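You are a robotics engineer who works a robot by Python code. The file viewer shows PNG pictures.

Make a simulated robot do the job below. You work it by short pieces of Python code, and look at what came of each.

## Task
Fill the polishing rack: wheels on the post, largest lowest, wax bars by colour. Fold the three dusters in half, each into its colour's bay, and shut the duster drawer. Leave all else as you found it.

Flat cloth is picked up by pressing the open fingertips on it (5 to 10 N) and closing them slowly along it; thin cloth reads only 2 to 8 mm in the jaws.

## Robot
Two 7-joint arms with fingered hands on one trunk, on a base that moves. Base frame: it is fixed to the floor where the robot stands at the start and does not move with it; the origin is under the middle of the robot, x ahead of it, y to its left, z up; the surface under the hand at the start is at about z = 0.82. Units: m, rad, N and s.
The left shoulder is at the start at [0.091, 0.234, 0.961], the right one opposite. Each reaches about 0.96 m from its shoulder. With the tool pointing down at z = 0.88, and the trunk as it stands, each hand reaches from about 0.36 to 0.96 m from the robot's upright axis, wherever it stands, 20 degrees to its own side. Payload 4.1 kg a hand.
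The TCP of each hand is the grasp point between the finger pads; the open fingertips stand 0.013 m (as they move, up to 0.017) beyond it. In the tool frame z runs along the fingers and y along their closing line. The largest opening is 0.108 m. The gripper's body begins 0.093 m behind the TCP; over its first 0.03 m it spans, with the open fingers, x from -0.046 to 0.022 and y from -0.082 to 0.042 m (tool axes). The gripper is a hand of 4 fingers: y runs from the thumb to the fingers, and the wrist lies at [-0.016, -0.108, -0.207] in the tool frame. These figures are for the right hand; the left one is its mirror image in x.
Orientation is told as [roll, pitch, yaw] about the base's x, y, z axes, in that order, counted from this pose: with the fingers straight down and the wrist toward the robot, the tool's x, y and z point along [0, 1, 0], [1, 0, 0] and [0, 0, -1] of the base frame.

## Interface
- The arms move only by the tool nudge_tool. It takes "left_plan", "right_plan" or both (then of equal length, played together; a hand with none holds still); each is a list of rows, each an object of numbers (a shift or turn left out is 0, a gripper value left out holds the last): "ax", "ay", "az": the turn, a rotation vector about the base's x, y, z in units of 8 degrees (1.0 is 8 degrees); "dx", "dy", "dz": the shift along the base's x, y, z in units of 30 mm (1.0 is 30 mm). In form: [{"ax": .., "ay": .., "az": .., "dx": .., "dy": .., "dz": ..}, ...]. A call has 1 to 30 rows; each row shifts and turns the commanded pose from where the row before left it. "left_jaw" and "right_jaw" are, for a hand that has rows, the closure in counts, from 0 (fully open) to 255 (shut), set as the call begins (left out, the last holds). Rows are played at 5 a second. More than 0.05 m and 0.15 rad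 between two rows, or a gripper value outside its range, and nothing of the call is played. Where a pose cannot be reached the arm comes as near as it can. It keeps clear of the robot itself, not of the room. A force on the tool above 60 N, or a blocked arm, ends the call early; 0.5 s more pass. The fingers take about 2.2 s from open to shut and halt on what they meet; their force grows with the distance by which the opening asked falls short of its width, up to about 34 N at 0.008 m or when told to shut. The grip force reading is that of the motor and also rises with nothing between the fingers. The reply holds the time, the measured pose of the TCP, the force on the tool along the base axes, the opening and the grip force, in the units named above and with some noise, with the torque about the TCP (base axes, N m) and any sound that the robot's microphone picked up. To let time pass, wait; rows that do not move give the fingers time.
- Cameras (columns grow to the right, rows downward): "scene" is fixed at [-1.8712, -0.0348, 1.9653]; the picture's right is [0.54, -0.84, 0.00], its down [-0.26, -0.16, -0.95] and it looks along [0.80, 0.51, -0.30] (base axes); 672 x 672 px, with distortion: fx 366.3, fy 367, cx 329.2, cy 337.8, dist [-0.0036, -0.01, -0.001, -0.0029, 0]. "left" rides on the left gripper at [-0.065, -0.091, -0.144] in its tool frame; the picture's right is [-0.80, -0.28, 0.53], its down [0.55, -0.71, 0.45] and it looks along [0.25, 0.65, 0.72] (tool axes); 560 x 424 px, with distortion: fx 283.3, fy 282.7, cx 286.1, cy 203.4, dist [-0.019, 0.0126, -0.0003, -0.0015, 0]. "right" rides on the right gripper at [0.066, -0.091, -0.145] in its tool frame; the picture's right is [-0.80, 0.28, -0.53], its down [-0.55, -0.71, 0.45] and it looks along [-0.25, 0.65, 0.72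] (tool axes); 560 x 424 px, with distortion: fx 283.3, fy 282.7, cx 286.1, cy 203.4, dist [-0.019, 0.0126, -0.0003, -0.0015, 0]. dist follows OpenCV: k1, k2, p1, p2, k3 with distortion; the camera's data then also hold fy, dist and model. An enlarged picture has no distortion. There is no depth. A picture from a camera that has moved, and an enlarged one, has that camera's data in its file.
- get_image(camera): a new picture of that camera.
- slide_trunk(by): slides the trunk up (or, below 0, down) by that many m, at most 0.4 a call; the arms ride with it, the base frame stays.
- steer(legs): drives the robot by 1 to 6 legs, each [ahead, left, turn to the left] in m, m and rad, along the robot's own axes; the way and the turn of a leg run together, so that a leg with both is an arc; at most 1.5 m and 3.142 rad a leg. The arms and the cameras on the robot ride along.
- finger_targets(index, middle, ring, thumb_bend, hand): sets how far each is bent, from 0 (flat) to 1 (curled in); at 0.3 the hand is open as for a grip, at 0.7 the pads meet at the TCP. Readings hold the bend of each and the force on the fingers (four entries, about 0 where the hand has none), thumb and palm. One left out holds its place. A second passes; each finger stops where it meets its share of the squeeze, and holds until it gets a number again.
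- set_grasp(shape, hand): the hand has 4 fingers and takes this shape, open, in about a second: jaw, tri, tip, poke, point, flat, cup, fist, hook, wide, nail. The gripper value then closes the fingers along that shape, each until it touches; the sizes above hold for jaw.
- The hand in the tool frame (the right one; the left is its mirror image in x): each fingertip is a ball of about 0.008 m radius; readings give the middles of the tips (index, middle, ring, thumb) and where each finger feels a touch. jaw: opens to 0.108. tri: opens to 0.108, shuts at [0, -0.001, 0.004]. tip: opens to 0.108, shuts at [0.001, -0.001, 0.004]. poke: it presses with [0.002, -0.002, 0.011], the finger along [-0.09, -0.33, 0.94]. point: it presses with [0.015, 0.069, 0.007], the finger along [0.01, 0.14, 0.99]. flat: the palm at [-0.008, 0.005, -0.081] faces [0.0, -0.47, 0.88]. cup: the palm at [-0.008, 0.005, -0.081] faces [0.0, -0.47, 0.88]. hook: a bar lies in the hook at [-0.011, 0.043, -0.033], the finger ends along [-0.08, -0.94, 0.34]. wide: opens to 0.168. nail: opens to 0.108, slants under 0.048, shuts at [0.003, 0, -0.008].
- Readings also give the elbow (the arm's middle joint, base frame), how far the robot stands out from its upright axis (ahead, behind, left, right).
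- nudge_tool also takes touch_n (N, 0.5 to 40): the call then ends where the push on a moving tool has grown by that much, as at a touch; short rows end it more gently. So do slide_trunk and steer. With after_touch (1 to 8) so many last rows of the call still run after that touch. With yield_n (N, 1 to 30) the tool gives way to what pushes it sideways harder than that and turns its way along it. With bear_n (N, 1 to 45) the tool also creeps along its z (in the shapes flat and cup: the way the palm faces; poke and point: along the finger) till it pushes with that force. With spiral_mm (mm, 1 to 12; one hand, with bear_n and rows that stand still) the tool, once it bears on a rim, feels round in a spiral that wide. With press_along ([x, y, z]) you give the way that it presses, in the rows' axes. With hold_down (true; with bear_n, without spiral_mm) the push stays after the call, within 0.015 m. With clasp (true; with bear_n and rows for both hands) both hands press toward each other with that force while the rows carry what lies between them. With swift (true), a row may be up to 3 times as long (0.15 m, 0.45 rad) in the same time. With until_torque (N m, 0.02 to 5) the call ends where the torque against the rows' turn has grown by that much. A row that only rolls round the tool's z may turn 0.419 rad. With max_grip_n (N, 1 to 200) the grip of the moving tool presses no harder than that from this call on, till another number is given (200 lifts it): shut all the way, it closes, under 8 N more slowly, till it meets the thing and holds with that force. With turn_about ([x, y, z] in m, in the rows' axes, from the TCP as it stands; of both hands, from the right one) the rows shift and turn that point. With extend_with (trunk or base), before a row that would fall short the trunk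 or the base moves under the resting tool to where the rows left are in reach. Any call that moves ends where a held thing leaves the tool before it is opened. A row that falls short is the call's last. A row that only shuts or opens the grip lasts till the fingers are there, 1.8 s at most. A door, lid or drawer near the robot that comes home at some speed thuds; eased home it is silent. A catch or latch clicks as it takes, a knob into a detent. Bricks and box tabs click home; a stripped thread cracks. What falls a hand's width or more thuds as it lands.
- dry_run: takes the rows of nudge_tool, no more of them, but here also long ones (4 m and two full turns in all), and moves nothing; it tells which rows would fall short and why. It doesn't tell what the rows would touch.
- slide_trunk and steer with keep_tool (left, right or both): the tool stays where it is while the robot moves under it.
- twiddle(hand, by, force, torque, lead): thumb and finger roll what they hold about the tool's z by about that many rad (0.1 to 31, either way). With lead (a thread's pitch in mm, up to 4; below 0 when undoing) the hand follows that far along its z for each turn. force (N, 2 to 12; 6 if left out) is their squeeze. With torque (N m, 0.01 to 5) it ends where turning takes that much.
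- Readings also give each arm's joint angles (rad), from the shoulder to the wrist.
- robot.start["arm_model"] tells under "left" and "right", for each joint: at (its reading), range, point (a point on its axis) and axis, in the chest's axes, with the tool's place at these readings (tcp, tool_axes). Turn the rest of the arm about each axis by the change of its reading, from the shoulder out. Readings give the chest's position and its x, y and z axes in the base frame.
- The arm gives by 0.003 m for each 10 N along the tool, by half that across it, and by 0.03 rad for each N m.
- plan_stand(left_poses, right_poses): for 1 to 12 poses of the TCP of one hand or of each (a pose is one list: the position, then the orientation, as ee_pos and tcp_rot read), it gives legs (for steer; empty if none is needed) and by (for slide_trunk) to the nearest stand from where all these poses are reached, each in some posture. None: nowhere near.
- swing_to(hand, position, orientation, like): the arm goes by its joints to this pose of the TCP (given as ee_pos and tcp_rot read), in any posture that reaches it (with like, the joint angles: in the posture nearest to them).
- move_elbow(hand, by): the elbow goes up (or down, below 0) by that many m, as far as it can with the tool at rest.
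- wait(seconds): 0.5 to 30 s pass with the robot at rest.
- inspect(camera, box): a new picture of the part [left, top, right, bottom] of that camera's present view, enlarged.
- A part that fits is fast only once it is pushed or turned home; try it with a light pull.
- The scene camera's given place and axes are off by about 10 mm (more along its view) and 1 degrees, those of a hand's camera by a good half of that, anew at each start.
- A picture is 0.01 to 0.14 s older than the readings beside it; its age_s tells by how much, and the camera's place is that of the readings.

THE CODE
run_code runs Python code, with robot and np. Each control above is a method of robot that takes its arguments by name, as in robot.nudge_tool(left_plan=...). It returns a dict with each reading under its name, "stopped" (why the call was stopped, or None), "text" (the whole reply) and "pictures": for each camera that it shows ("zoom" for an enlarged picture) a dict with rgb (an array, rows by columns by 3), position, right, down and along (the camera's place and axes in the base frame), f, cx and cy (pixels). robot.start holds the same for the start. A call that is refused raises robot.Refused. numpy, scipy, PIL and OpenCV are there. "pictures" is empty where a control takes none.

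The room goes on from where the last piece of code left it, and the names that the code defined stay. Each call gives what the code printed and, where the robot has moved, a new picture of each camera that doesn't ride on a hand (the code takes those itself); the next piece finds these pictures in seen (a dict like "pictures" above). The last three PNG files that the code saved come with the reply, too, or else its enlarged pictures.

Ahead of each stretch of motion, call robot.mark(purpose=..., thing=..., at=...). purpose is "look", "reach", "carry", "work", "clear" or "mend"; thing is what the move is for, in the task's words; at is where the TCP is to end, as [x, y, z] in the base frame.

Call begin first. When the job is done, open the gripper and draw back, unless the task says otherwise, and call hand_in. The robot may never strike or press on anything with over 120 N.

Request:
begin()

```text
The code runs in /workdir/runs/start0.
time_s: 0.0
left_ee_pos: [0.577, 0.139, 0.9301]
left_tcp_rot: [0.002, 0.002, -0.002]
left_ft_force: [-0.3, -0.5, -0.3]
left_wrist_torque: [-0.02, 0.0, 0.01]
left_opening: 0.1076
left_grasp_force: 0.0
left_shape: jaw
left_bend: [0.3, 0.3, 0.3, 0.3]
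left_finger forces: [0.1, 0.0, 0.1, 0.1, 0.0, 0.0]
left_fingertips: [[-0.0093, 0.0613, 0.0036], [0.0099, 0.062, 0.0036], [0.0281, 0.0615, -0.0002], [0.0066, -0.0615, 0.0021]]
left_joint angles: [1.401, 1.004, -0.808, 2.271, 1.237, -1.813, 1.436]
left_elbow: [0.3977, 0.465, 1.0005]
right_ee_pos: [0.4236, -0.3737, 0.9546]
right_tcp_rot: [0.002, 0.0, -0.001]
right_ft_force: [-0.6, -0.3, -0.8]
right_wrist_torque: [-0.02, 0.0, 0.02]
right_opening: 0.1075
right_grasp_force: 0.0
right_shape: jaw
right_bend: [0.3, 0.3, 0.3, 0.3]
right_finger forces: [0.0, 0.1, 0.0, 0.0, 0.0, 0.0]
right_fingertips: [[0.0088, 0.0606, 0.0037], [-0.0096, 0.0616, 0.004], [-0.0281, 0.0622, 0.0002], [-0.0068, -0.0607, 0.0023]]
right_joint angles: [0.311, 1.688, 0.4, 2.094, -1.489, 1.58, -2.496]
right_elbow: [0.1235, -0.6143, 1.0114]
trunk travel left (down, up): [-0.45, 0.49]
robot x, y, heading: [0.0019, -0.0051, 0.003]
stands out: [0.658, 0.289, 0.539, 0.689]
chest position: [0.0035, -0.0016, 0.943]
chest axes: [[1.0, 0.0, -0.0032], [0.0, 1.0, 0.001], [0.0032, -0.001, 1.0]]
at 0 s; pictures: scene
```

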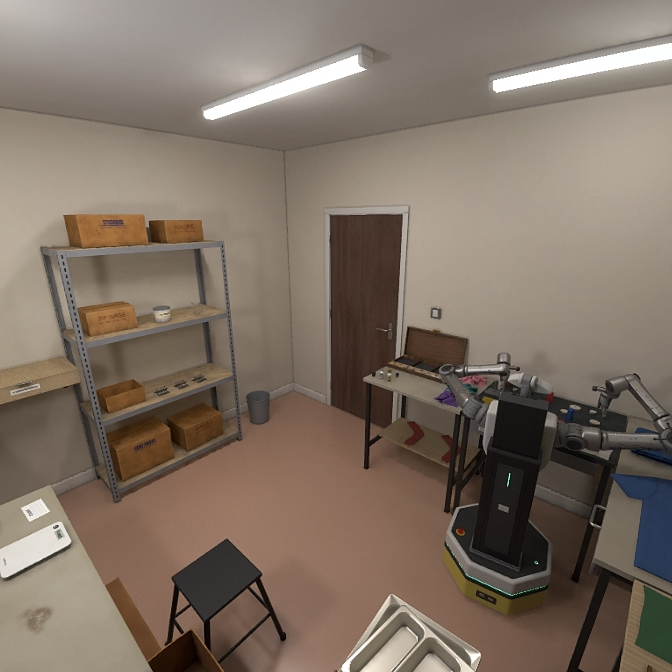

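```python
from PIL import Image
def sv(p,name):
    Image.fromarray(np.asarray(p['rgb']).astype('uint8')).save(name)
r=robot.inspect(camera='scene',box=[440,330,672,562]); sv(r['pictures']['zoom'],'a.png')
L=robot.get_image(camera='left'); R=robot.get_image(camera='right')
sv(L['pictures']['left'],'b.png'); sv(R['pictures']['right'],'c.png')
print(L['text']); print({k:v for k,v in L['pictures']['left'].items() if k!='rgb'})
print(robot.start['arm_model'])
print(robot.start.keys())
```

```text
taken
{'position': array([0.4854, 0.0724, 1.0735]), 'right': array([-0.2846, -0.7967, -0.5332]), 'down': array([-0.7069,  0.5501, -0.4447]), 'along': array([ 0.6476,  0.2503, -0.7197]), 'f': 283.3, 'cx': 286.1, 'cy': 203.4, 'fy': 282.7, 'dist': array([-0.019 ,  0.0126, -0.0003, -0.0015,  0.    ]), 'model': 'radial', 'age_s': 0.037}
{'left': {'at': [1.40132, 1.00444, -0.80896, 2.27137, 1.23674, -1.81427, 1.43676], 'range': [[-1.15192, 2.96706], [-0.40143, 2.56563], [-2.56563, 2.56563], [0.03491, 2.51327], [-2.86234, 2.86234], [-2.00713, 2.00713], [-3.00197, 3.00197]], 'point': [[0.067, 0.1666, 0.0003], [0.0884, 0.2349, 0.0176], [0.1747, 0.3103, 0.0257], [0.3941, 0.4641, 0.0576], [0.4194, 0.364, 0.0963], [0.4612, 0.1569, 0.1964], [0.4945, 0.1569, 0.1526]], 'axis': [[0.0009, -0.9556, -0.2946], [0.1658, -0.2904, 0.9425], [-0.7509, -0.6567, -0.0703], [0.3214, -0.2704, -0.9075], [0.0429, 0.9616, -0.2713], [-0.7883, -0.1343, -0.6005], [-0.6061, 0.0007, 0.7954]], 'slides': [False, False, False, False, False, False, False], 'tcp': [0.5705, 0.1405, -0.01], 'tool_axes': [[0.0, 1.0, -0.001], [1.0, 0.0, 0.0053], [0.0053, -0.001, -1.0]]}, 'right': {'at': [0.31049, 1.68773, 0.39898, 2.09387, -1.48894, 1.58022, -2.49582], 'range': [[-1.15192, 2.96706], [-0.40143, 2.56563], [-2.56563, 2.56563], [0.03491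, 2.51327], [-2.86234, 2.86234], [-2.00713, 2.00713], [-3.00197, 3.00197]], 'point': [[0.067, -0.1647, 0.0007], [0.0737, -0.238, 0.0018], [0.08, -0.3518, 0.0163], [0.1187, -0.6133, 0.0703], [0.1987, -0.5748, 0.1357], [0.3088, -0.3877, 0.2221], [0.3422, -0.3877, 0.1783]], 'axis': [[-0.0009, -0.955, 0.2965], [-0.9512, -0.0906, -0.2948], [0.0552, -0.9905, 0.1262], [-0.6492, 0.0604, 0.7582], [0.6296, 0.602, 0.4911], [-0.4784, 0.7985, -0.3655], [0.6062, -0.0009, -0.7953]], 'slides': [False, False, False, False, False, False, False], 'tcp': [0.4182, -0.3717, 0.0157], 'tool_axes': [[0.0002, 1.0, -0.0009], [1.0, -0.0002, 0.0055], [0.0055, -0.0009, -1.0]]}}
dict_keys(['stopped', 'text', 'time_s', 'left_ee_pos', 'left_tcp_rot', 'left_ft_force', 'left_wrist_torque', 'left_opening', 'left_grasp_force', 'left_shape', 'left_bend', 'left_finger forces', 'left_fingertips', 'left_joint angles', 'left_elbow', 'right_ee_pos', 'right_tcp_rot', 'right_ft_force', 'right_wrist_torque', 'right_opening', 'right_grasp_force', 'right_shape', 'right_bend', 'right_finger forces', 'right_fingertips', 'right_joint angles', 'right_elbow', 'trunk travel left (down, up)', 'robot x, y, heading', 'stands out', 'chest position', 'chest axes', 'pictures', 'arm_model'])
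at 0 s; pictures: a.png, b.png, c.png
```

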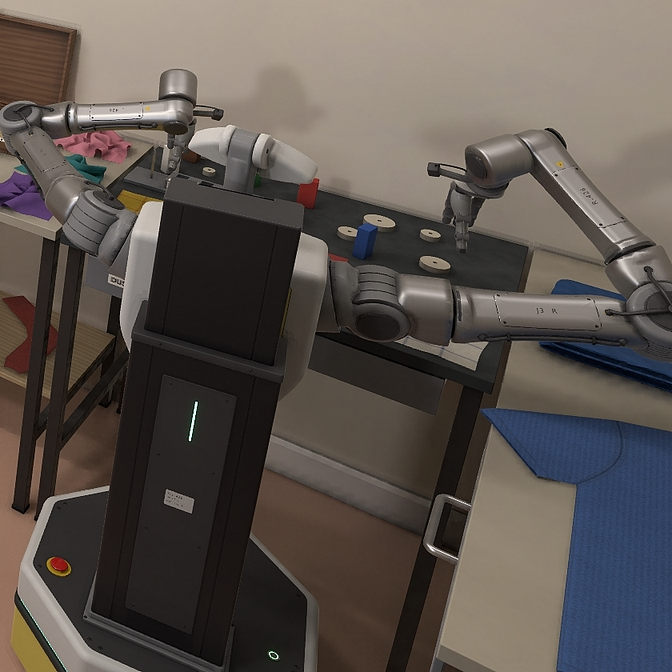

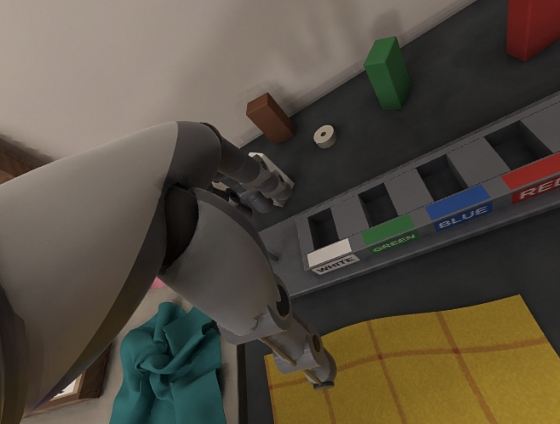

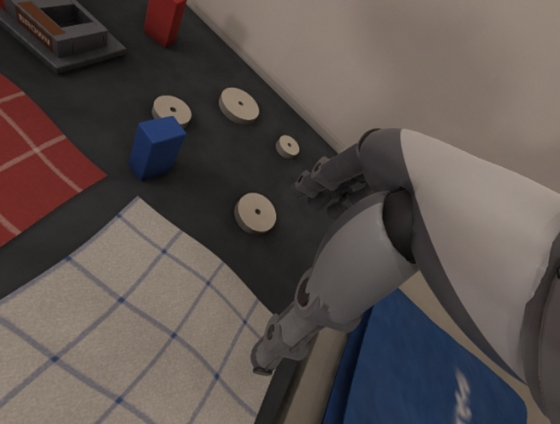

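```python
import cv2
from scipy.spatial.transform import Rotation as Rot
np.set_printoptions(precision=4,suppress=True,linewidth=150)
def Kof(p):
    K=np.array([[p['f'],0,p['cx']],[0,p.get('fy',p['f']),p['cy']],[0,0,1.]])
    d=np.asarray(p.get('dist',np.zeros(5)),float)
    return K,d
def Rc(p): return np.array([p['right'],p['down'],p['along']],float)
def ray(p,u,v):
    K,d=Kof(p)
    n=cv2.undistortPoints(np.array([[[u,v]]],float),K,d).ravel()
    w=Rc(p).T@np.array([n[0],n[1],1.]); return np.asarray(p['position'],float),w/np.linalg.norm(w)
def onz(p,u,v,z):
    o,w=ray(p,u,v); return o+w*(z-o[2])/w[2]
def proj(p,P):
    P=np.asarray(P,float).reshape(-1,3); K,d=Kof(p)
    c=(P-np.asarray(p['position']))@Rc(p).T
    z=np.maximum(c[:,2],1e-6); x=c[:,0]/z;y=c[:,1]/z; r2=x*x+y*y
    r2c=np.minimum(r2,3.0)
    rad=1+d[0]*r2c+d[1]*r2c**2+d[4]*r2c**3
    xd=x*rad+2*d[2]*x*y+d[3]*(r2c+2*x*x); yd=y*rad+d[2]*(r2c+2*y*y)+2*d[3]*x*y
    uv=np.stack([K[0,0]*xd+K[0,2],K[1,1]*yd+K[1,2]],1)
    uv[(c[:,2]<0.01)|(r2>4)]=-1e4
    return uv
def tri(obs):
    A=np.zeros((3,3));b=np.zeros(3);rs=[]
    for p,u,v in obs:
        o,w=ray(p,u,v);M=np.eye(3)-np.outer(w,w);A+=M;b+=M@o;rs.append((o,w))
    X=np.linalg.solve(A,b)
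    return X,[round(float(np.linalg.norm(np.cross(X-o,w))),4) for o,w in rs]
def top(p,z,x0,x1,y0,y1,res=0.001,grid=0.05,gain=1.0):
    xs=np.arange(x1,x0,-res); ys=np.arange(y1,y0,-res)
    X,Y=np.meshgrid(xs,ys,indexing='ij')
    uv=proj(p,np.stack([X,Y,np.full_like(X,z)],-1)).reshape(*X.shape,2).astype('float32')
    im=cv2.remap(np.asarray(p['rgb']).astype('uint8'),uv[...,0],uv[...,1],cv2.INTER_CUBIC)
    im=np.clip(im.astype(float)*gain,0,255).astype('uint8')
    if grid:
        ov=im.copy()
        for x in np.arange(np.ceil(x0/grid)*grid,x1,grid):
            i=int(round((x1-x)/res)); cv2.line(ov,(0,i),(im.shape[1],i),(0,255,255),1)
        for y in np.arange(np.ceil(y0/grid)*grid,y1,grid):
            j=int(round((y1-y)/res)); cv2.line(ov,(j,0),(j,im.shape[0]),(0,255,255),1)
        im=cv2.addWeighted(ov,0.3,im,0.7,0)
        for x in np.arange(np.ceil(x0/grid)*grid,x1,grid):
            i=int(round((x1-x)/res)); cv2.putText(im,'%.2f'%x,(0,i-2),0,0.35,(255,255,0),1)
        for y in np.arange(np.ceil(y0/grid)*grid,y1,grid):
            j=int(round((y1-y)/res)); cv2.putText(im,'%.2f'%y,(j+1,10),0,0.35,(255,255,0),1)
    return im
def si(im,name): Image.fromarray(im).save(name)
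L0=L['pictures']['left'];R0=R['pictures']['right']
si(top(L0,0.82,0.3,1.0,-0.3,0.6,gain=1.4),'a.png')
si(top(R0,0.82,0.2,1.0,-0.7,0.2,gain=1.4),'b.png')
r=robot.inspect(camera='scene',box=[460,355,572,467]); sv(r['pictures']['zoom'],'c.png'); S1=r['pictures']['zoom']
```

```text
at 0 s; pictures: a.png, b.png, c.png
```

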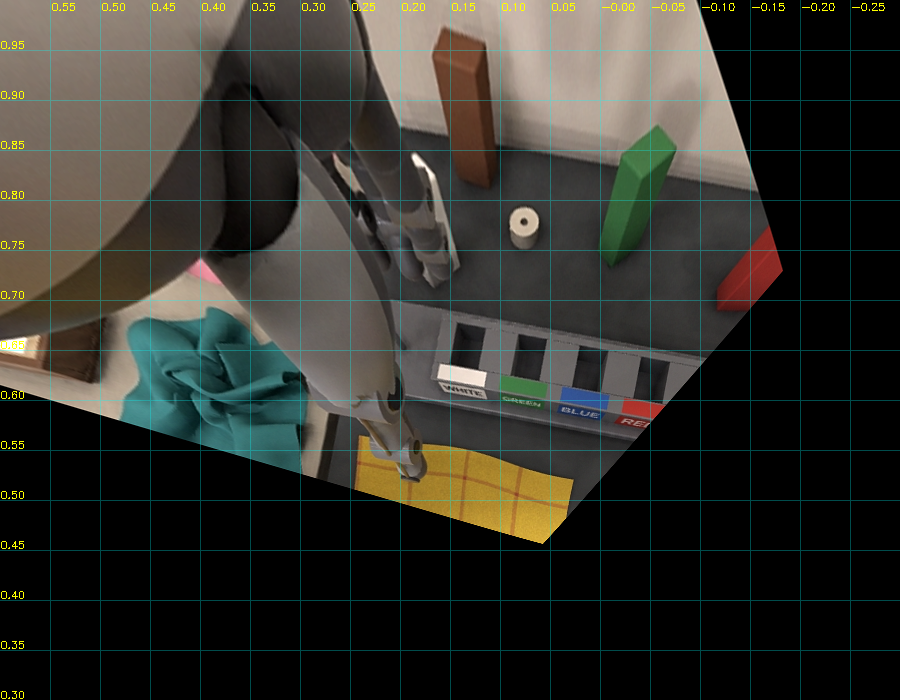

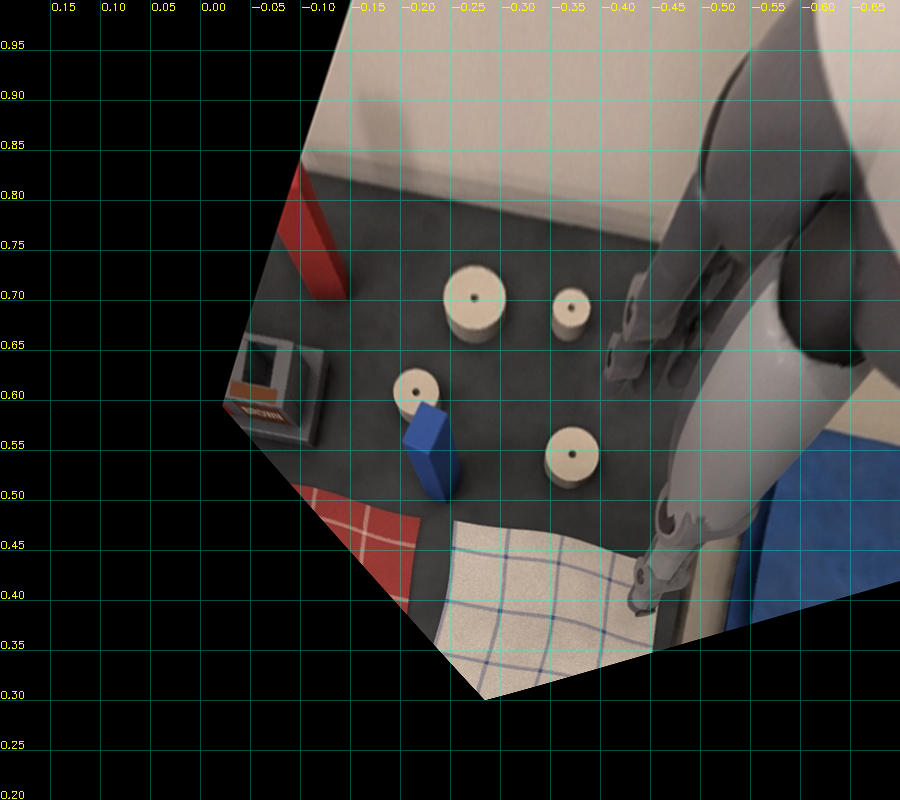

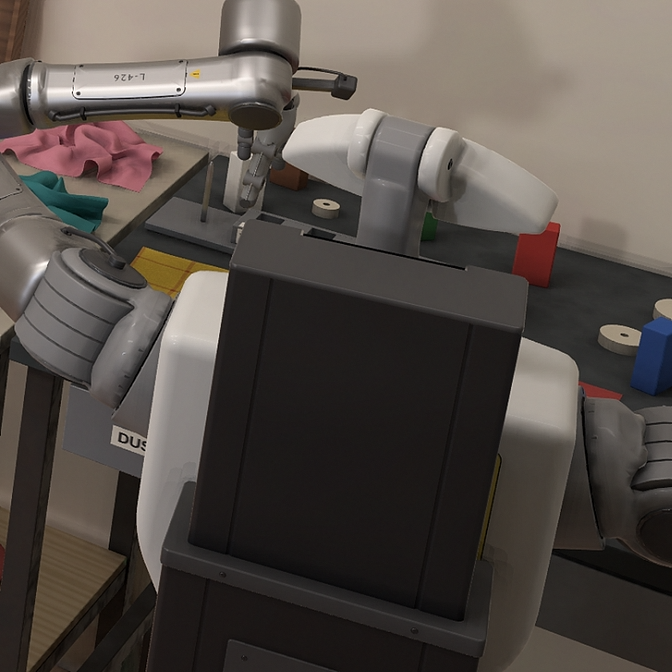

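```python
r=robot.inspect(camera='scene',box=[440,385,530,475]); sv(r['pictures']['zoom'],'a.png'); S2=r['pictures']['zoom']
r=robot.inspect(camera='scene',box=[535,385,647,497]); sv(r['pictures']['zoom'],'b.png'); S3=r['pictures']['zoom']
r=robot.inspect(camera='scene',box=[350,300,672,622]); sv(r['pictures']['zoom'],'c.png'); S4=r['pictures']['zoom']
print({k:v for k,v in S2.items() if k!='rgb'})
```

```text
{'position': array([-1.8712, -0.0348,  1.9653]), 'right': array([ 0.5354, -0.8446,  0.    ]), 'down': array([-0.2574, -0.1631, -0.9524]), 'along': array([ 0.8044,  0.5099, -0.3047]), 'f': 2688.1, 'cx': -816.2, 'cy': -344.4, 'age_s': 0.075}
at 0 s; pictures: a.png, b.png, c.png
```

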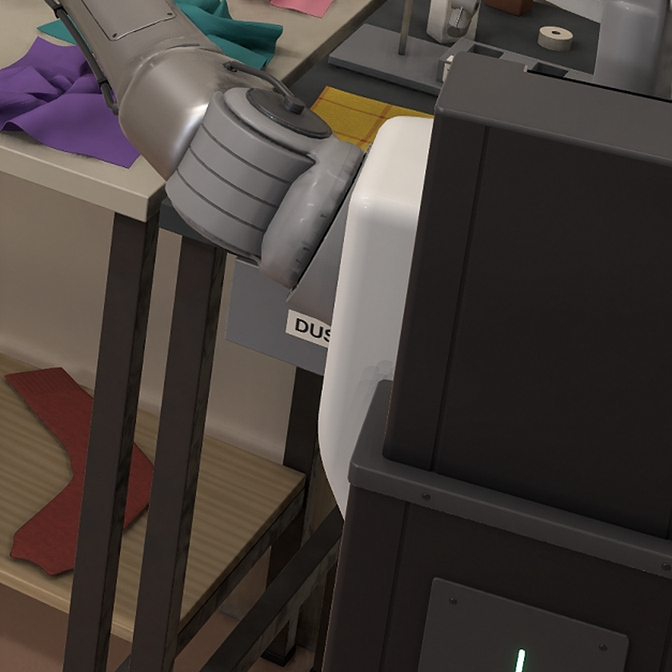

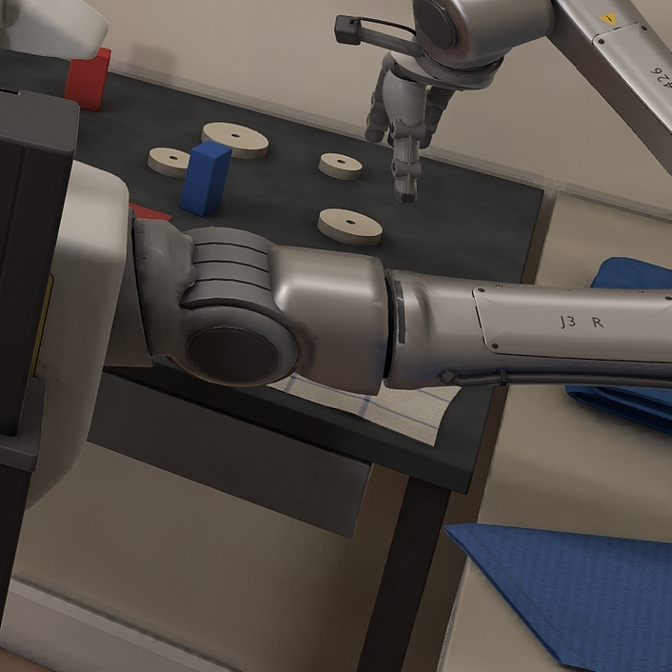

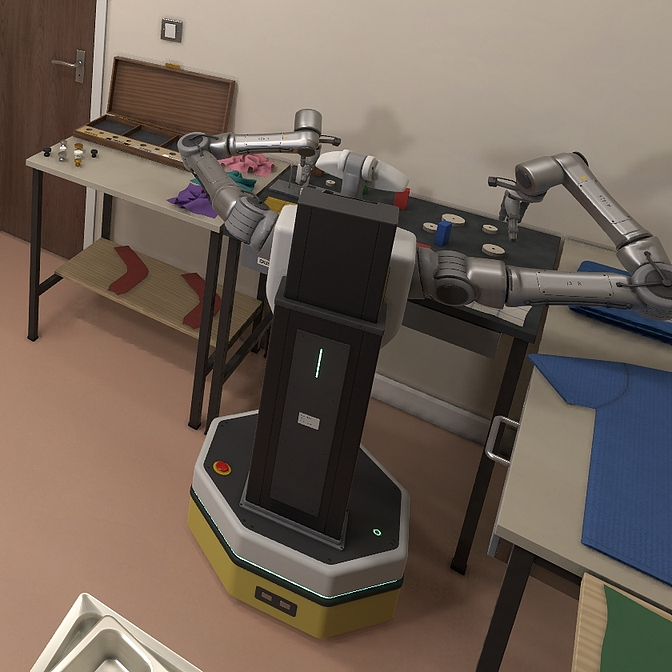

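```python
for n,p,u,v in [('fr',S3,471,466),('br',S3,545,191),('fl',S2,160,197),('white fr',S3,435,446),('wheelA',S3,236,135),('wheelB',S3,341,162),('wheelC',S3,351,222),('wheelD',S3,174,157),('wheelE',S2,555,34),('postbase',S2,402,54),('rack fl',S2,327,58)]:
    print(n,onz(p,u,v,0.82),onz(p,u,v,0.832))
r=robot.inspect(camera='left',box=[200,80,400,280]); sv(r['pictures']['zoom'],'a.png'); LZ1=r['pictures']['zoom']
r=robot.inspect(camera='left',box=[280,100,560,320]); sv(r['pictures']['zoom'],'b.png'); LZ2=r['pictures']['zoom']
r=robot.inspect(camera='right',box=[110,50,330,270]); sv(r['pictures']['zoom'],'c.png'); RZ1=r['pictures']['zoom']
print({k:v for k,v in LZ2.items() if k!='rgb'},LZ2['rgb'].shape,RZ1['rgb'].shape)
```

```text
fr [ 0.1763 -0.4223  0.82  ] [ 0.1549 -0.4183  0.832 ]
br [ 0.7957 -0.5361  0.82  ] [ 0.7678 -0.5308  0.832 ]
fl [0.3132 0.3581 0.82  ] [0.2903 0.354  0.832 ]
white fr [ 0.1937 -0.3986  0.82  ] [ 0.1721 -0.3948  0.832 ]
wheelA [ 0.7655 -0.2581  0.82  ] [ 0.7378 -0.2558  0.832 ]
wheelB [ 0.7546 -0.3549  0.82  ] [ 0.727  -0.3515  0.832 ]
wheelC [ 0.6076 -0.3572  0.82  ] [ 0.5816 -0.3538  0.832 ]
wheelD [ 0.6693 -0.1997  0.82  ] [ 0.6427 -0.198   0.832 ]
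wheelE [0.8468 0.1117 0.82  ] [0.8183 0.1101 0.832 ]
postbase [0.7204 0.2297 0.82  ] [0.6932 0.2269 0.832 ]
rack fl [0.673  0.2886 0.82  ] [0.6463 0.2852 0.832 ]
{'position': array([0.4854, 0.0724, 1.0735]), 'right': array([-0.2846, -0.7967, -0.5332]), 'down': array([-0.7069,  0.5501, -0.4447]), 'along': array([ 0.6476,  0.2503, -0.7197]), 'f': 535.1, 'cx': 24.0, 'cy': 197.1, 'age_s': 0.037} (420, 560, 3) (420, 560, 3)
at 0 s; pictures: a.png, b.png, c.png
```

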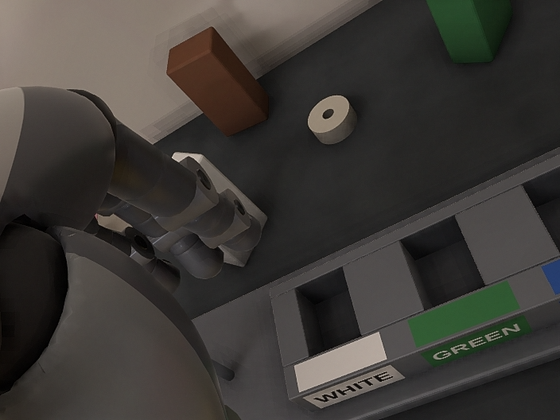

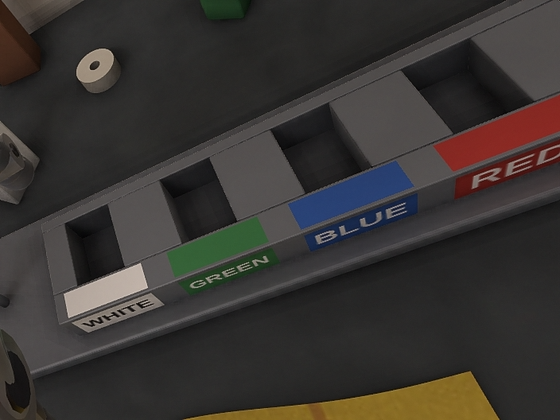

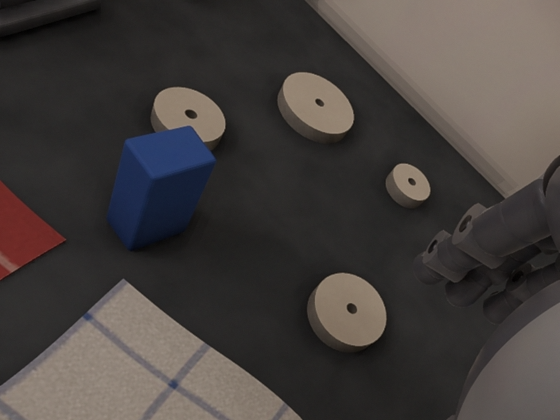

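```python
R00=np.array([[0,1,0],[1,0,0],[0,0,-1.]]).T
def Rtool(rpy): return Rot.from_euler('xyz',rpy).as_matrix()@R00
def rpy_of(Rm): return Rot.from_matrix(Rm@R00.T).as_euler('xyz')
ST=dict(robot.start)
def zoom(cam,box,name=None):
    r=robot.inspect(camera=cam,box=[int(round(b)) for b in box]); p=r['pictures']['zoom']
    if name: sv(p,name)
    return p
def draw(p,pts,rad=None,gain=1.5,col=(0,255,0)):
    im=np.clip(np.asarray(p['rgb']).astype(float)*gain,0,255).astype('uint8').copy()
    for P in pts:
        uv=proj(p,P)[0]
        if uv[0]<-5000: continue
        cv2.drawMarker(im,(int(round(uv[0])),int(round(uv[1]))),col,cv2.MARKER_CROSS,9,1)
        if rad:
            d=(np.array(P)-p['position'])@np.array(p['along'])
            cv2.circle(im,(int(round(uv[0])),int(round(uv[1]))),int(p['f']*rad/d),col,1)
    return im
def tipsW(st,h): return np.array(st[h+'_ee_pos'])+np.array(st[h+'_fingertips'])@Rtool(st[h+'_tcp_rot']).T
p=zoom('right',[200,130,400,400]); si(draw(p,tipsW(ST,'right'),0.008,2),'a.png')
p=zoom('left',[190,130,390,400]); si(draw(p,tipsW(ST,'left'),0.008,2),'b.png')
p=zoom('right',[0,0,200,110],'c.png')
print(L.keys())
```

```text
dict_keys(['stopped', 'text', 'taken', 'pictures'])
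at 0 s; pictures: a.png, b.png, c.png
```

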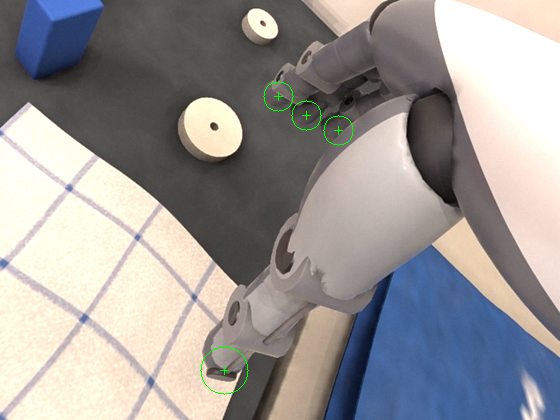

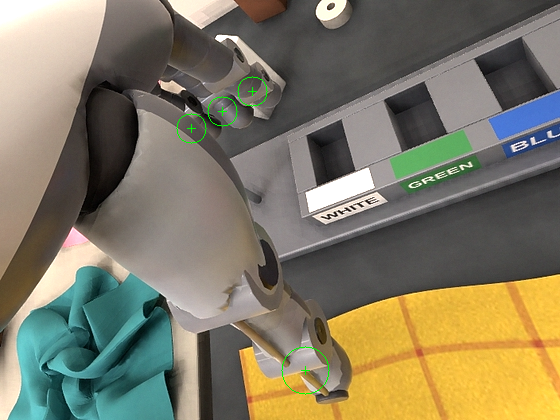

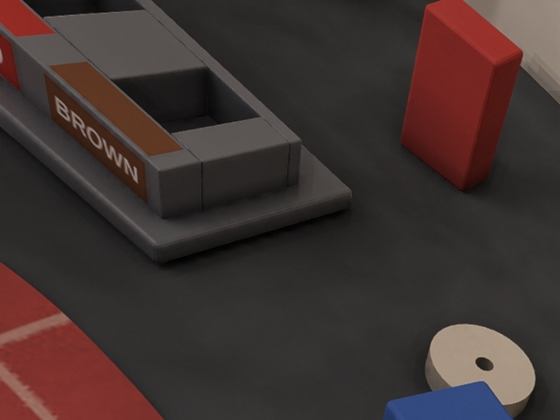

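```python
VIEWS={}
def hires(cam,key,n=3,F=850):
    full=robot.get_image(camera=cam)['pictures'][cam]
    s=F/283.3; W=int(560*s);H=int(424*s); cx=286.1*s; cy=203.4*s
    acc=np.zeros((H,W,3));wt=np.zeros((H,W)); ps=[full]
    w=560/n;h=424/n
    for i in range(n):
        for j in range(n):
            b=[max(0,i*w-8),max(0,j*h-6),min(560,(i+1)*w+8),min(424,(j+1)*h+6)]
            p=zoom(cam,b); ps.append(p)
            k=F/p['f']; M=np.array([[k,0,cx-k*p['cx']],[0,k,cy-k*p['cy']]])
            im=np.asarray(p['rgb']).astype('float32')
            m=np.ones(im.shape[:2],'float32'); m[:2]=0;m[-2:]=0;m[:,:2]=0;m[:,-2:]=0
            a=cv2.warpAffine(im,M,(W,H),flags=cv2.INTER_CUBIC); mm=cv2.warpAffine(m,M,(W,H))
            mm=(mm>0.99)*1.0
            acc+=a*mm[...,None]; wt+=mm
    im=np.clip(acc/np.maximum(wt,1e-6)[...,None],0,255).astype('uint8')
    pos=np.array([p['position'] for p in ps]); 
    Rm=Rot.from_matrix(np.array([Rc(p) for p in ps])).mean().as_matrix()
    v=dict(rgb=im,f=F,cx=cx,cy=cy,position=pos.mean(0),right=Rm[0],down=Rm[1],along=Rm[2],cam=cam,sd=pos.std(0))
    VIEWS[key]=v; return v
def br(im,g=0.7): return (255*(np.asarray(im)/255.)**g).astype('uint8')
v=hires('left','L0'); si(br(v['rgb']),'a.png'); print(v['sd'])
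v=hires('right','R0'); si(br(v['rgb']),'b.png'); print(v['sd'])
```

```text
[0. 0. 0.]
[0. 0. 0.]
at 0 s; pictures: a.png, b.png
```

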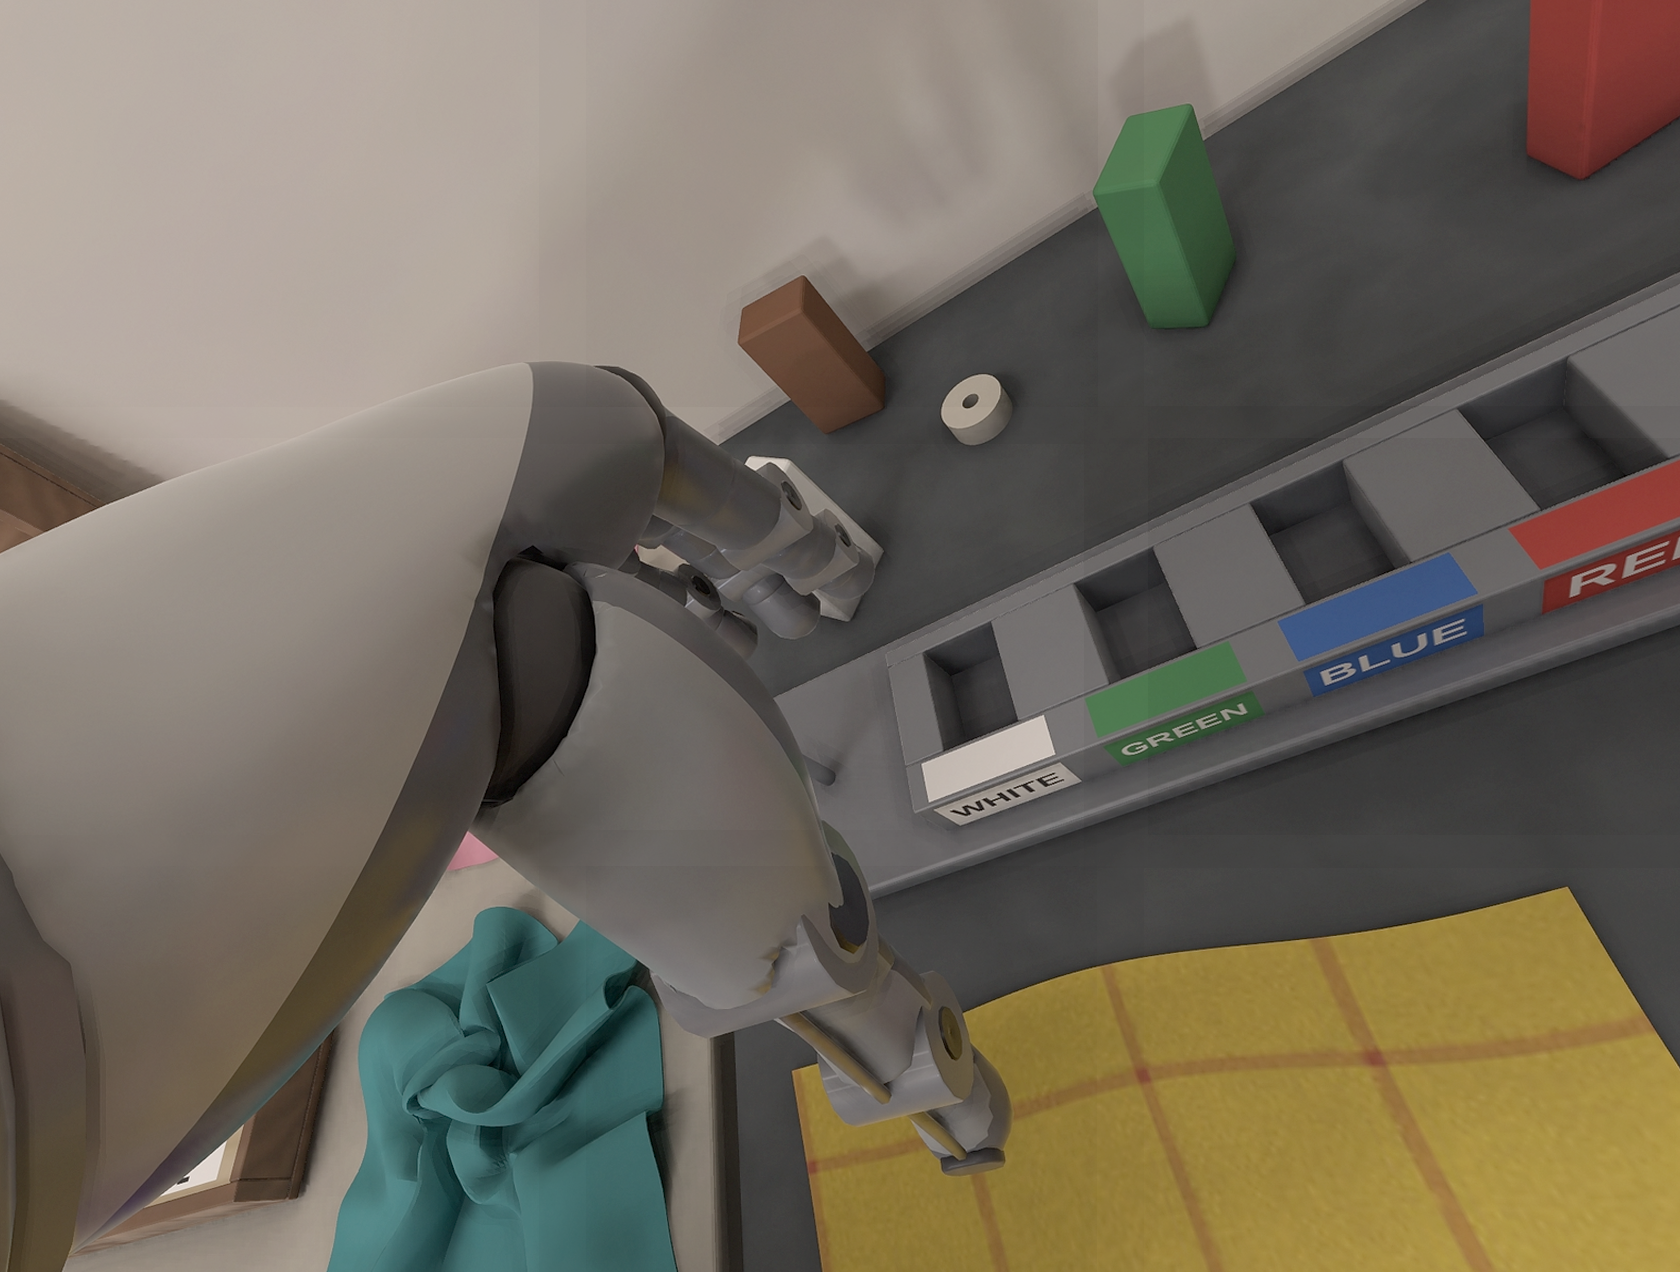

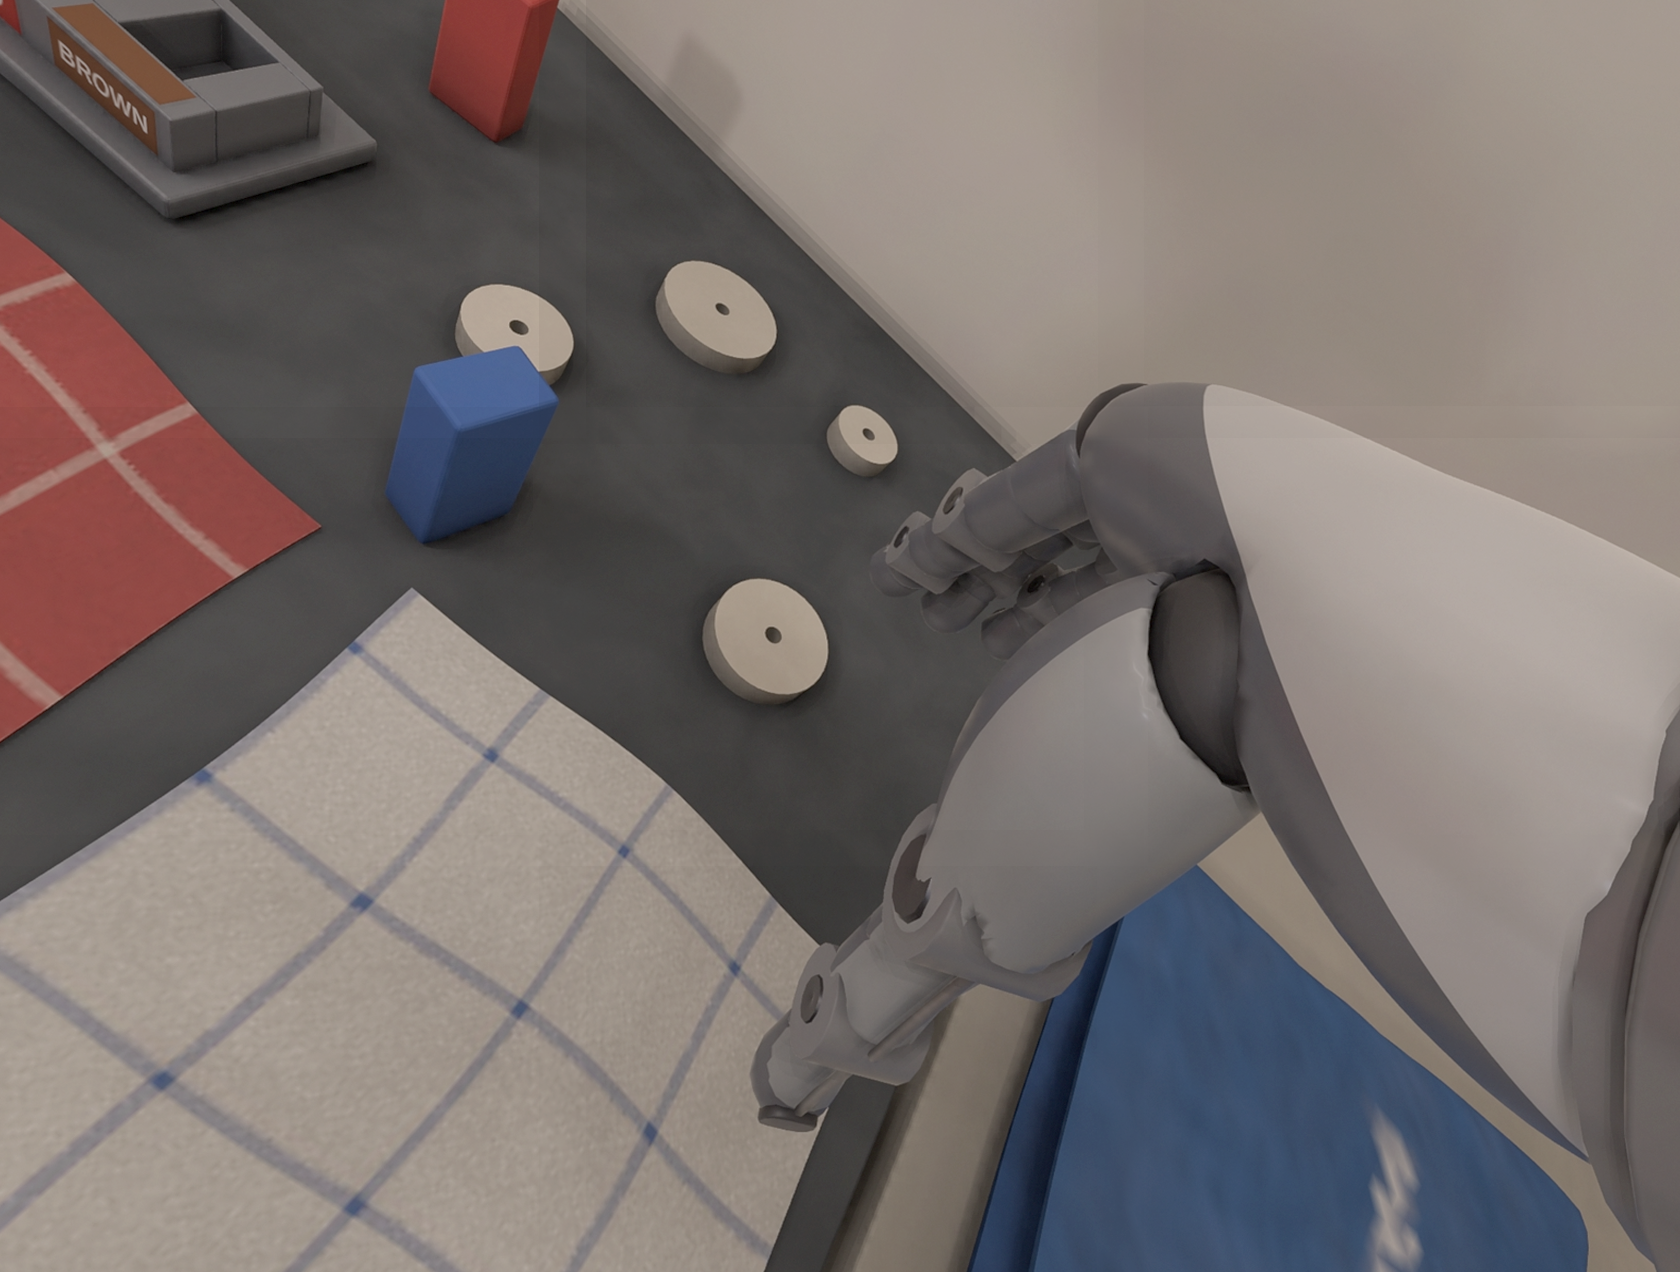

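```python
l=VIEWS['L0'];r=VIEWS['R0']
def height(p,ub,vb,ut,vt,z0=0.82):
    B=onz(p,ub,vb,z0); o,w=ray(p,ut,vt)
    t=((B[:2]-o[:2])@w[:2])/(w[:2]@w[:2]); T=o+t*w
    return B,T
print('blue',height(r,424,543,456,428),height(r,387,494,415,368))
for uv in [(456,428),(415,368),(520,346),(558,398)]: print(onz(r,*uv,0.89))
print('green',height(l,1208,326,1160,180),height(l,1149,326,1094,192))
for uv in [(1160,180),(1094,192),(1128,117),(1191,103)]: print(onz(l,*uv,0.89))
print('rack',height(r,173,170,170,122,0.828),height(r,172,218,170,203))
for nm,uvs in [('white',[(924,652),(991,623),(1016,720),(943,750)]),('green',[(1075,584),(1153,549),(1196,647),(1119,679)]),('blue',[(1250,503),(1342,461),(1406,564),(1305,604)]),('red',[(1457,408),(1567,360),(1668,458),(1539,511)])]:
    P=np.array([onz(l,*uv,0.85) for uv in uvs]); print(nm,P.mean(0),np.linalg.norm(P-np.roll(P,1,0),axis=1))
print('post',onz(l,828,777,0.828))
for nm,uv in [('A',(722,309)),('B',(868,434)),('C',(773,634)),('D',(519,327))]: print(nm,onz(r,*uv,0.834))
print('E',onz(l,970,401,0.834))
print('red corner',onz(l,1582,179,0.82),onz(r,431,93,0.82),onz(r,498,142,.82),onz(r,520,130,.82),onz(l,1528,155,.82))
print('back edge',onz(r,560,12,.82),onz(r,1015,460,.82),onz(l,720,443,.82),onz(l,1425,0,.82))
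```

```text
blue (array([ 0.4965, -0.2474,  0.82  ]), array([ 0.4961, -0.2463,  0.8851])) (array([ 0.5053, -0.2277,  0.82  ]), array([ 0.5051, -0.2272,  0.8864]))
[ 0.4924 -0.2477  0.89  ]
[ 0.5022 -0.2286  0.89  ]
[ 0.5329 -0.2434  0.89  ]
[ 0.5239 -0.2619  0.89  ]
green (array([ 0.7314, -0.0114,  0.82  ]), array([ 0.7312, -0.0121,  0.8877])) (array([0.7501, 0.0031, 0.82  ]), array([0.7501, 0.0027, 0.8862]))
[ 0.7281 -0.011   0.89  ]
[0.7447 0.0042 0.89  ]
[ 0.7669 -0.0212  0.89  ]
[ 0.7506 -0.0355  0.89  ]
rack (array([ 0.5661, -0.1049,  0.828 ]), array([ 0.5661, -0.1049,  0.8475])) (array([ 0.5544, -0.1136,  0.82  ]), array([ 0.5542, -0.1134,  0.8265]))
white [0.6338 0.1254 0.85  ] [0.0366 0.0251 0.0359 0.0252]
green [0.6237 0.0708 0.85  ] [0.0364 0.0253 0.0358 0.0226]
blue [0.6139 0.0178 0.85  ] [0.0367 0.0255 0.0369 0.0248]
red [ 0.6037 -0.0363  0.85  ] [0.0372 0.0253 0.0364 0.0263]
post [0.6472 0.1929 0.828 ]
A [ 0.6837 -0.2764  0.834 ]
B [ 0.6743 -0.3684  0.834 ]
C [ 0.5357 -0.369   0.834 ]
D [ 0.5946 -0.2208  0.834 ]
E [0.7615 0.076  0.834 ]
red corner [ 0.6897 -0.1167  0.82  ] [ 0.6997 -0.1158  0.82  ] [ 0.7007 -0.1494  0.82  ] [ 0.7187 -0.1501  0.82  ] [ 0.7109 -0.1165  0.82  ]
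back edge [ 0.8285 -0.1087  0.82  ] [ 0.7579 -0.4606  0.82  ] [0.8726 0.1987 0.82  ] [ 0.8092 -0.1542  0.82  ]
at 0 s; pictures: none, as the robot has not moved
```

```python
D=np.pi/180
LOG=[]
def upd(r):
    global ST
    for k,v in r.items():
        if k not in('pictures',): ST[k]=v
    return r
def pos(h): return np.array(ST[h+'_ee_pos'],float)
def rot(h): return Rtool(ST[h+'_tcp_rot'])
def show(r=None,hs=('left','right')):
    s=ST
    if r is not None and r.get('stopped'): print('STOPPED',r['stopped'])
    for h in hs:
        print(h[0],'p',pos(h),'rpy',np.round(np.array(s[h+'_tcp_rot'])/D,1),'F',s[h+'_ft_force'],'T',s[h+'_wrist_torque'],'op',s[h+'_opening'],'g',s[h+'_grasp_force'],'ff',s[h+'_finger forces'])
    if r is not None:
        ex=[ln for ln in r['text'].split('\n') if not (ln.startswith('left_') or ln.startswith('right_') or ln.startswith('chest') or ln.startswith('trunk') or ln.startswith('stands') or ln.startswith('robot x'))]
        print(' | '.join(ex))
def dense(p0,R0,wps,blend=0.04):
    P=[np.array(p0,float)];Rs=[Rot.from_matrix(R0)]
    for w in wps:
        p,o=w if isinstance(w,tuple) else (w,None)
        P.append(np.array(p,float))
        Rs.append(None if o is None else (Rot.from_matrix(o) if np.ndim(o)==2 else Rot.from_matrix(Rtool(np.array(o)*D))))
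    for i in range(1,len(Rs)):
        if Rs[i] is None: Rs[i]=Rs[i-1]
    n=len(P)-1
    Ls=[max(np.linalg.norm(P[i+1]-P[i]),1e-6) for i in range(n)]
    def at(i,t): return P[i]+(P[i+1]-P[i])*t, Rot.from_rotvec((Rs[i+1]*Rs[i].inv()).as_rotvec()*t)*Rs[i]
    out=[]
    fr=lambda i:min(0.45,blend/Ls[i])
    for i in range(n):
        a=fr(i) if i>0 else 0; b=1-fr(i) if i<n-1 else 1
        for t in np.linspace(a,b,30): out.append(at(i,t))
        if i<n-1:
            pa,Ra=at(i,b); pb,Rb=at(i+1,fr(i+1)); pm,Rm=P[i+1],Rs[i+1]
            va=(Ra*Rm.inv()).as_rotvec(); vb=(Rb*Rm.inv()).as_rotvec()
            for t in np.linspace(0,1,20)[1:-1]:
                out.append(((1-t)**2*pa+2*t*(1-t)*pm+t*t*pb, Rot.from_rotvec((1-t)**2*va+t*t*vb)*Rm))
    return out
def cost(out,v,w):
    return np.r_[0,np.cumsum([max(np.linalg.norm(out[i+1][0]-out[i][0])/v,(out[i+1][1]*out[i][1].inv()).magnitude()/w,1e-9) for i in range(len(out)-1)])]
def nrows(c): return int(np.ceil(c[-1]+ (1.5 if c[-1]>1 else 0.5)))
def torows(out,c,N):
    vel=np.ones(N)
    if N>=4: vel[0]=0.45;vel[-1]=0.3;vel[-2]=0.75
    elif N==3: vel[0]=0.7;vel[-1]=0.5
    s=np.r_[0,np.cumsum(vel)]/vel.sum()*c[-1]
    ps=[]
    for x in s:
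        i=min(np.searchsorted(c,x,side='right')-1,len(c)-2); t=(x-c[i])/(c[i+1]-c[i])
        ps.append((out[i][0]+(out[i+1][0]-out[i][0])*t,Rot.from_rotvec((out[i+1][1]*out[i][1].inv()).as_rotvec()*t)*out[i][1]))
    return [row(ps[i+1][0]-ps[i][0],(ps[i+1][1]*ps[i][1].inv()).as_rotvec()) for i in range(N)]
def row(dp=(0,0,0),dr=(0,0,0)):
    return dict(dx=float(dp[0]/0.03),dy=float(dp[1]/0.03),dz=float(dp[2]/0.03),ax=float(dr[0]/(8*D)),ay=float(dr[1]/(8*D)),az=float(dr[2]/(8*D)))
def plan(v=0.04,w=0.13,blend=0.04,start=None,**hs):
    o={h:dense(*( start[h] if start else (pos(h),rot(h))),wps,blend) for h,wps in hs.items() if wps}
    c={h:cost(o[h],v,w) for h in o}; N=max(nrows(x) for x in c.values())
    return {h+'_plan':torows(o[h],c[h],N) for h in o}
def nudge(**kw):
    r=upd(robot.nudge_tool(**kw)); LOG.append((kw,{k:v for k,v in r.items() if k!='pictures'})); return r
def go(left=None,right=None,v=0.04,w=0.13,blend=0.04,hold=0,quiet=False,**kw):
    pl=plan(v,w,blend,left=left,right=right)
    for k in pl: pl[k]+= [row()]*hold
    N=len(next(iter(pl.values())))
    for i in range(0,N,30):
        r=nudge(**{k:x[i:i+30] for k,x in pl.items()},**kw)
        if r['stopped']: break
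    if not quiet or r['stopped']: show(r,[k[:-5] for k in pl])
    return r
def dry(left=None,right=None,**kw):
    pl=plan(left=left,right=right,**kw); 
    N=len(next(iter(pl.values())))
    if N>30: pl=plan(left=left,right=right,v=0.04*N/25,w=0.13*N/25)
    r=robot.dry_run(**pl); print(N,r['text']); return r
r=dry(left=[(0.58,0.16,0.98),((0.68,0.39,0.98),(0,0,-40))] if False else [[0.58,0.16,0.98],([0.68,0.39,0.98],[0,0,-40])],right=[([0.684,-0.276,0.92],[0,0,0])])
r=dry(right=[([0.684,-0.276,0.95],[0,0,20]),[0.684,-0.276,0.835],[0.684,-0.276,0.95],([0.647,0.193,0.95],[0,0,20])])
print(r.keys())
```

```text
9 every row is in reach
left fingertips at the last pose, as now bent (base frame): [[0.72, 0.345, 0.976], [0.733, 0.359, 0.976], [0.744, 0.372, 0.98], [0.636, 0.435, 0.978]]
right fingertips at the last pose, as now bent (base frame): [[0.744, -0.266, 0.918], [0.745, -0.285, 0.918], [0.745, -0.303, 0.922], [0.622, -0.282, 0.92]]
25 right hand would fall short: row 22, 23, 24, 25 (row 22: the arm would meet the other arm; short by 0.008 m and 0.0 rad; the last pose is in reach with the trunk moved by -0.1 m; with extend_with the robot looks for a place from which the rows are in reach)
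right fingertips at the last pose, as now bent (base frame): [[0.701, 0.223, 0.948], [0.708, 0.205, 0.948], [0.715, 0.189, 0.952], [0.592, 0.166, 0.95]]
dict_keys(['stopped', 'text', 'right hand would fall short', 'right fingertips at the last pose, as now bent (base frame)', 'pictures'])
at 0 s; pictures: scene
```

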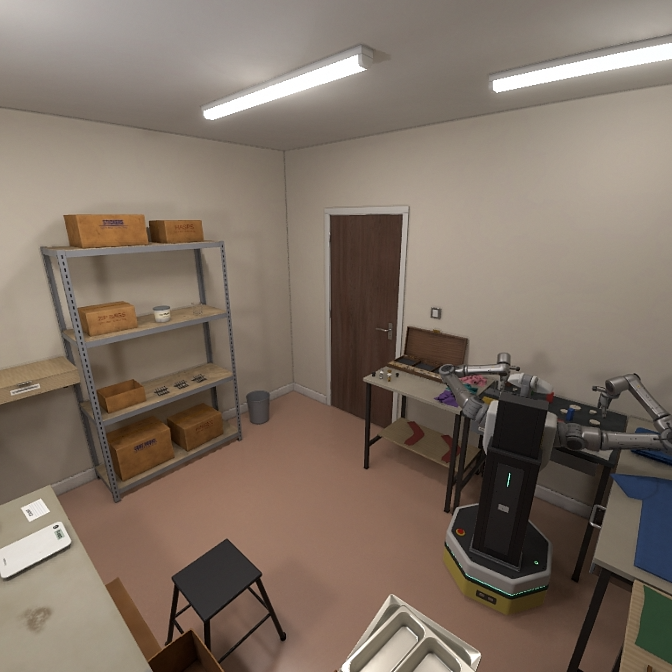

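```python
robot.mark(purpose='reach',thing='largest wheel',at=[0.684,-0.276,0.835])
r=upd(robot.set_grasp(shape='tri',hand='right')); print(ST['right_fingertips'],ST['right_bend'])
r=go(left=[[0.58,0.16,0.98],([0.68,0.39,0.98],[0,0,-40])],right=[[0.60,-0.31,0.95],([0.684,-0.276,0.90],[0,0,15])],right_jaw=50)
print(ST['right_fingertips'],ST['right_joint angles'])
v=hires('left','L1'); si(br(v['rgb']),'a.png'); print(v['sd'])
v=hires('right','R1'); si(br(v['rgb']),'b.png'); print(v['sd'])
```

```text
[[0.0105, 0.061, 0.0045], [-0.0096, 0.0616, 0.004], [-0.0282, -0.0075, -0.0569], [-0.0068, -0.0607, 0.0023]] [0.3, 0.3, 0.94, 0.31]
l p [0.6759 0.3904 0.9811] rpy [ -0.2  -0.2 -40. ] F [-0.2, -0.1, 0.8] T [0.01, -0.02, 0.03] op 0.1076 g 0.1 ff [0.1, 0.0, 0.0, 0.0, 0.1, 0.0]
r p [ 0.681  -0.2747  0.8997] rpy [-0.1  0.  15. ] F [-0.9, -0.2, -0.4] T [0.0, 0.01, 0.0] op 0.085 g 0.1 ff [0.0, 0.0, 0.1, 0.0, 0.0, 0.0]
time_s: 4.0 | left joints allow a turn about the tool's z of: [1.047, -3.142] | right joints allow a turn about the tool's z of: [0.349, 0.0]
[[0.01, 0.0509, 0.0035], [-0.0096, 0.0506, 0.0037], [-0.0265, -0.0077, -0.0588], [-0.0053, -0.051, 0.0025]] [-1.038, 2.546, 1.023, 1.382, -1.04, 0.768, -3.0]
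[0. 0. 0.]
[0. 0. 0.]
at 4 s; pictures: scene, a.png, b.png
```

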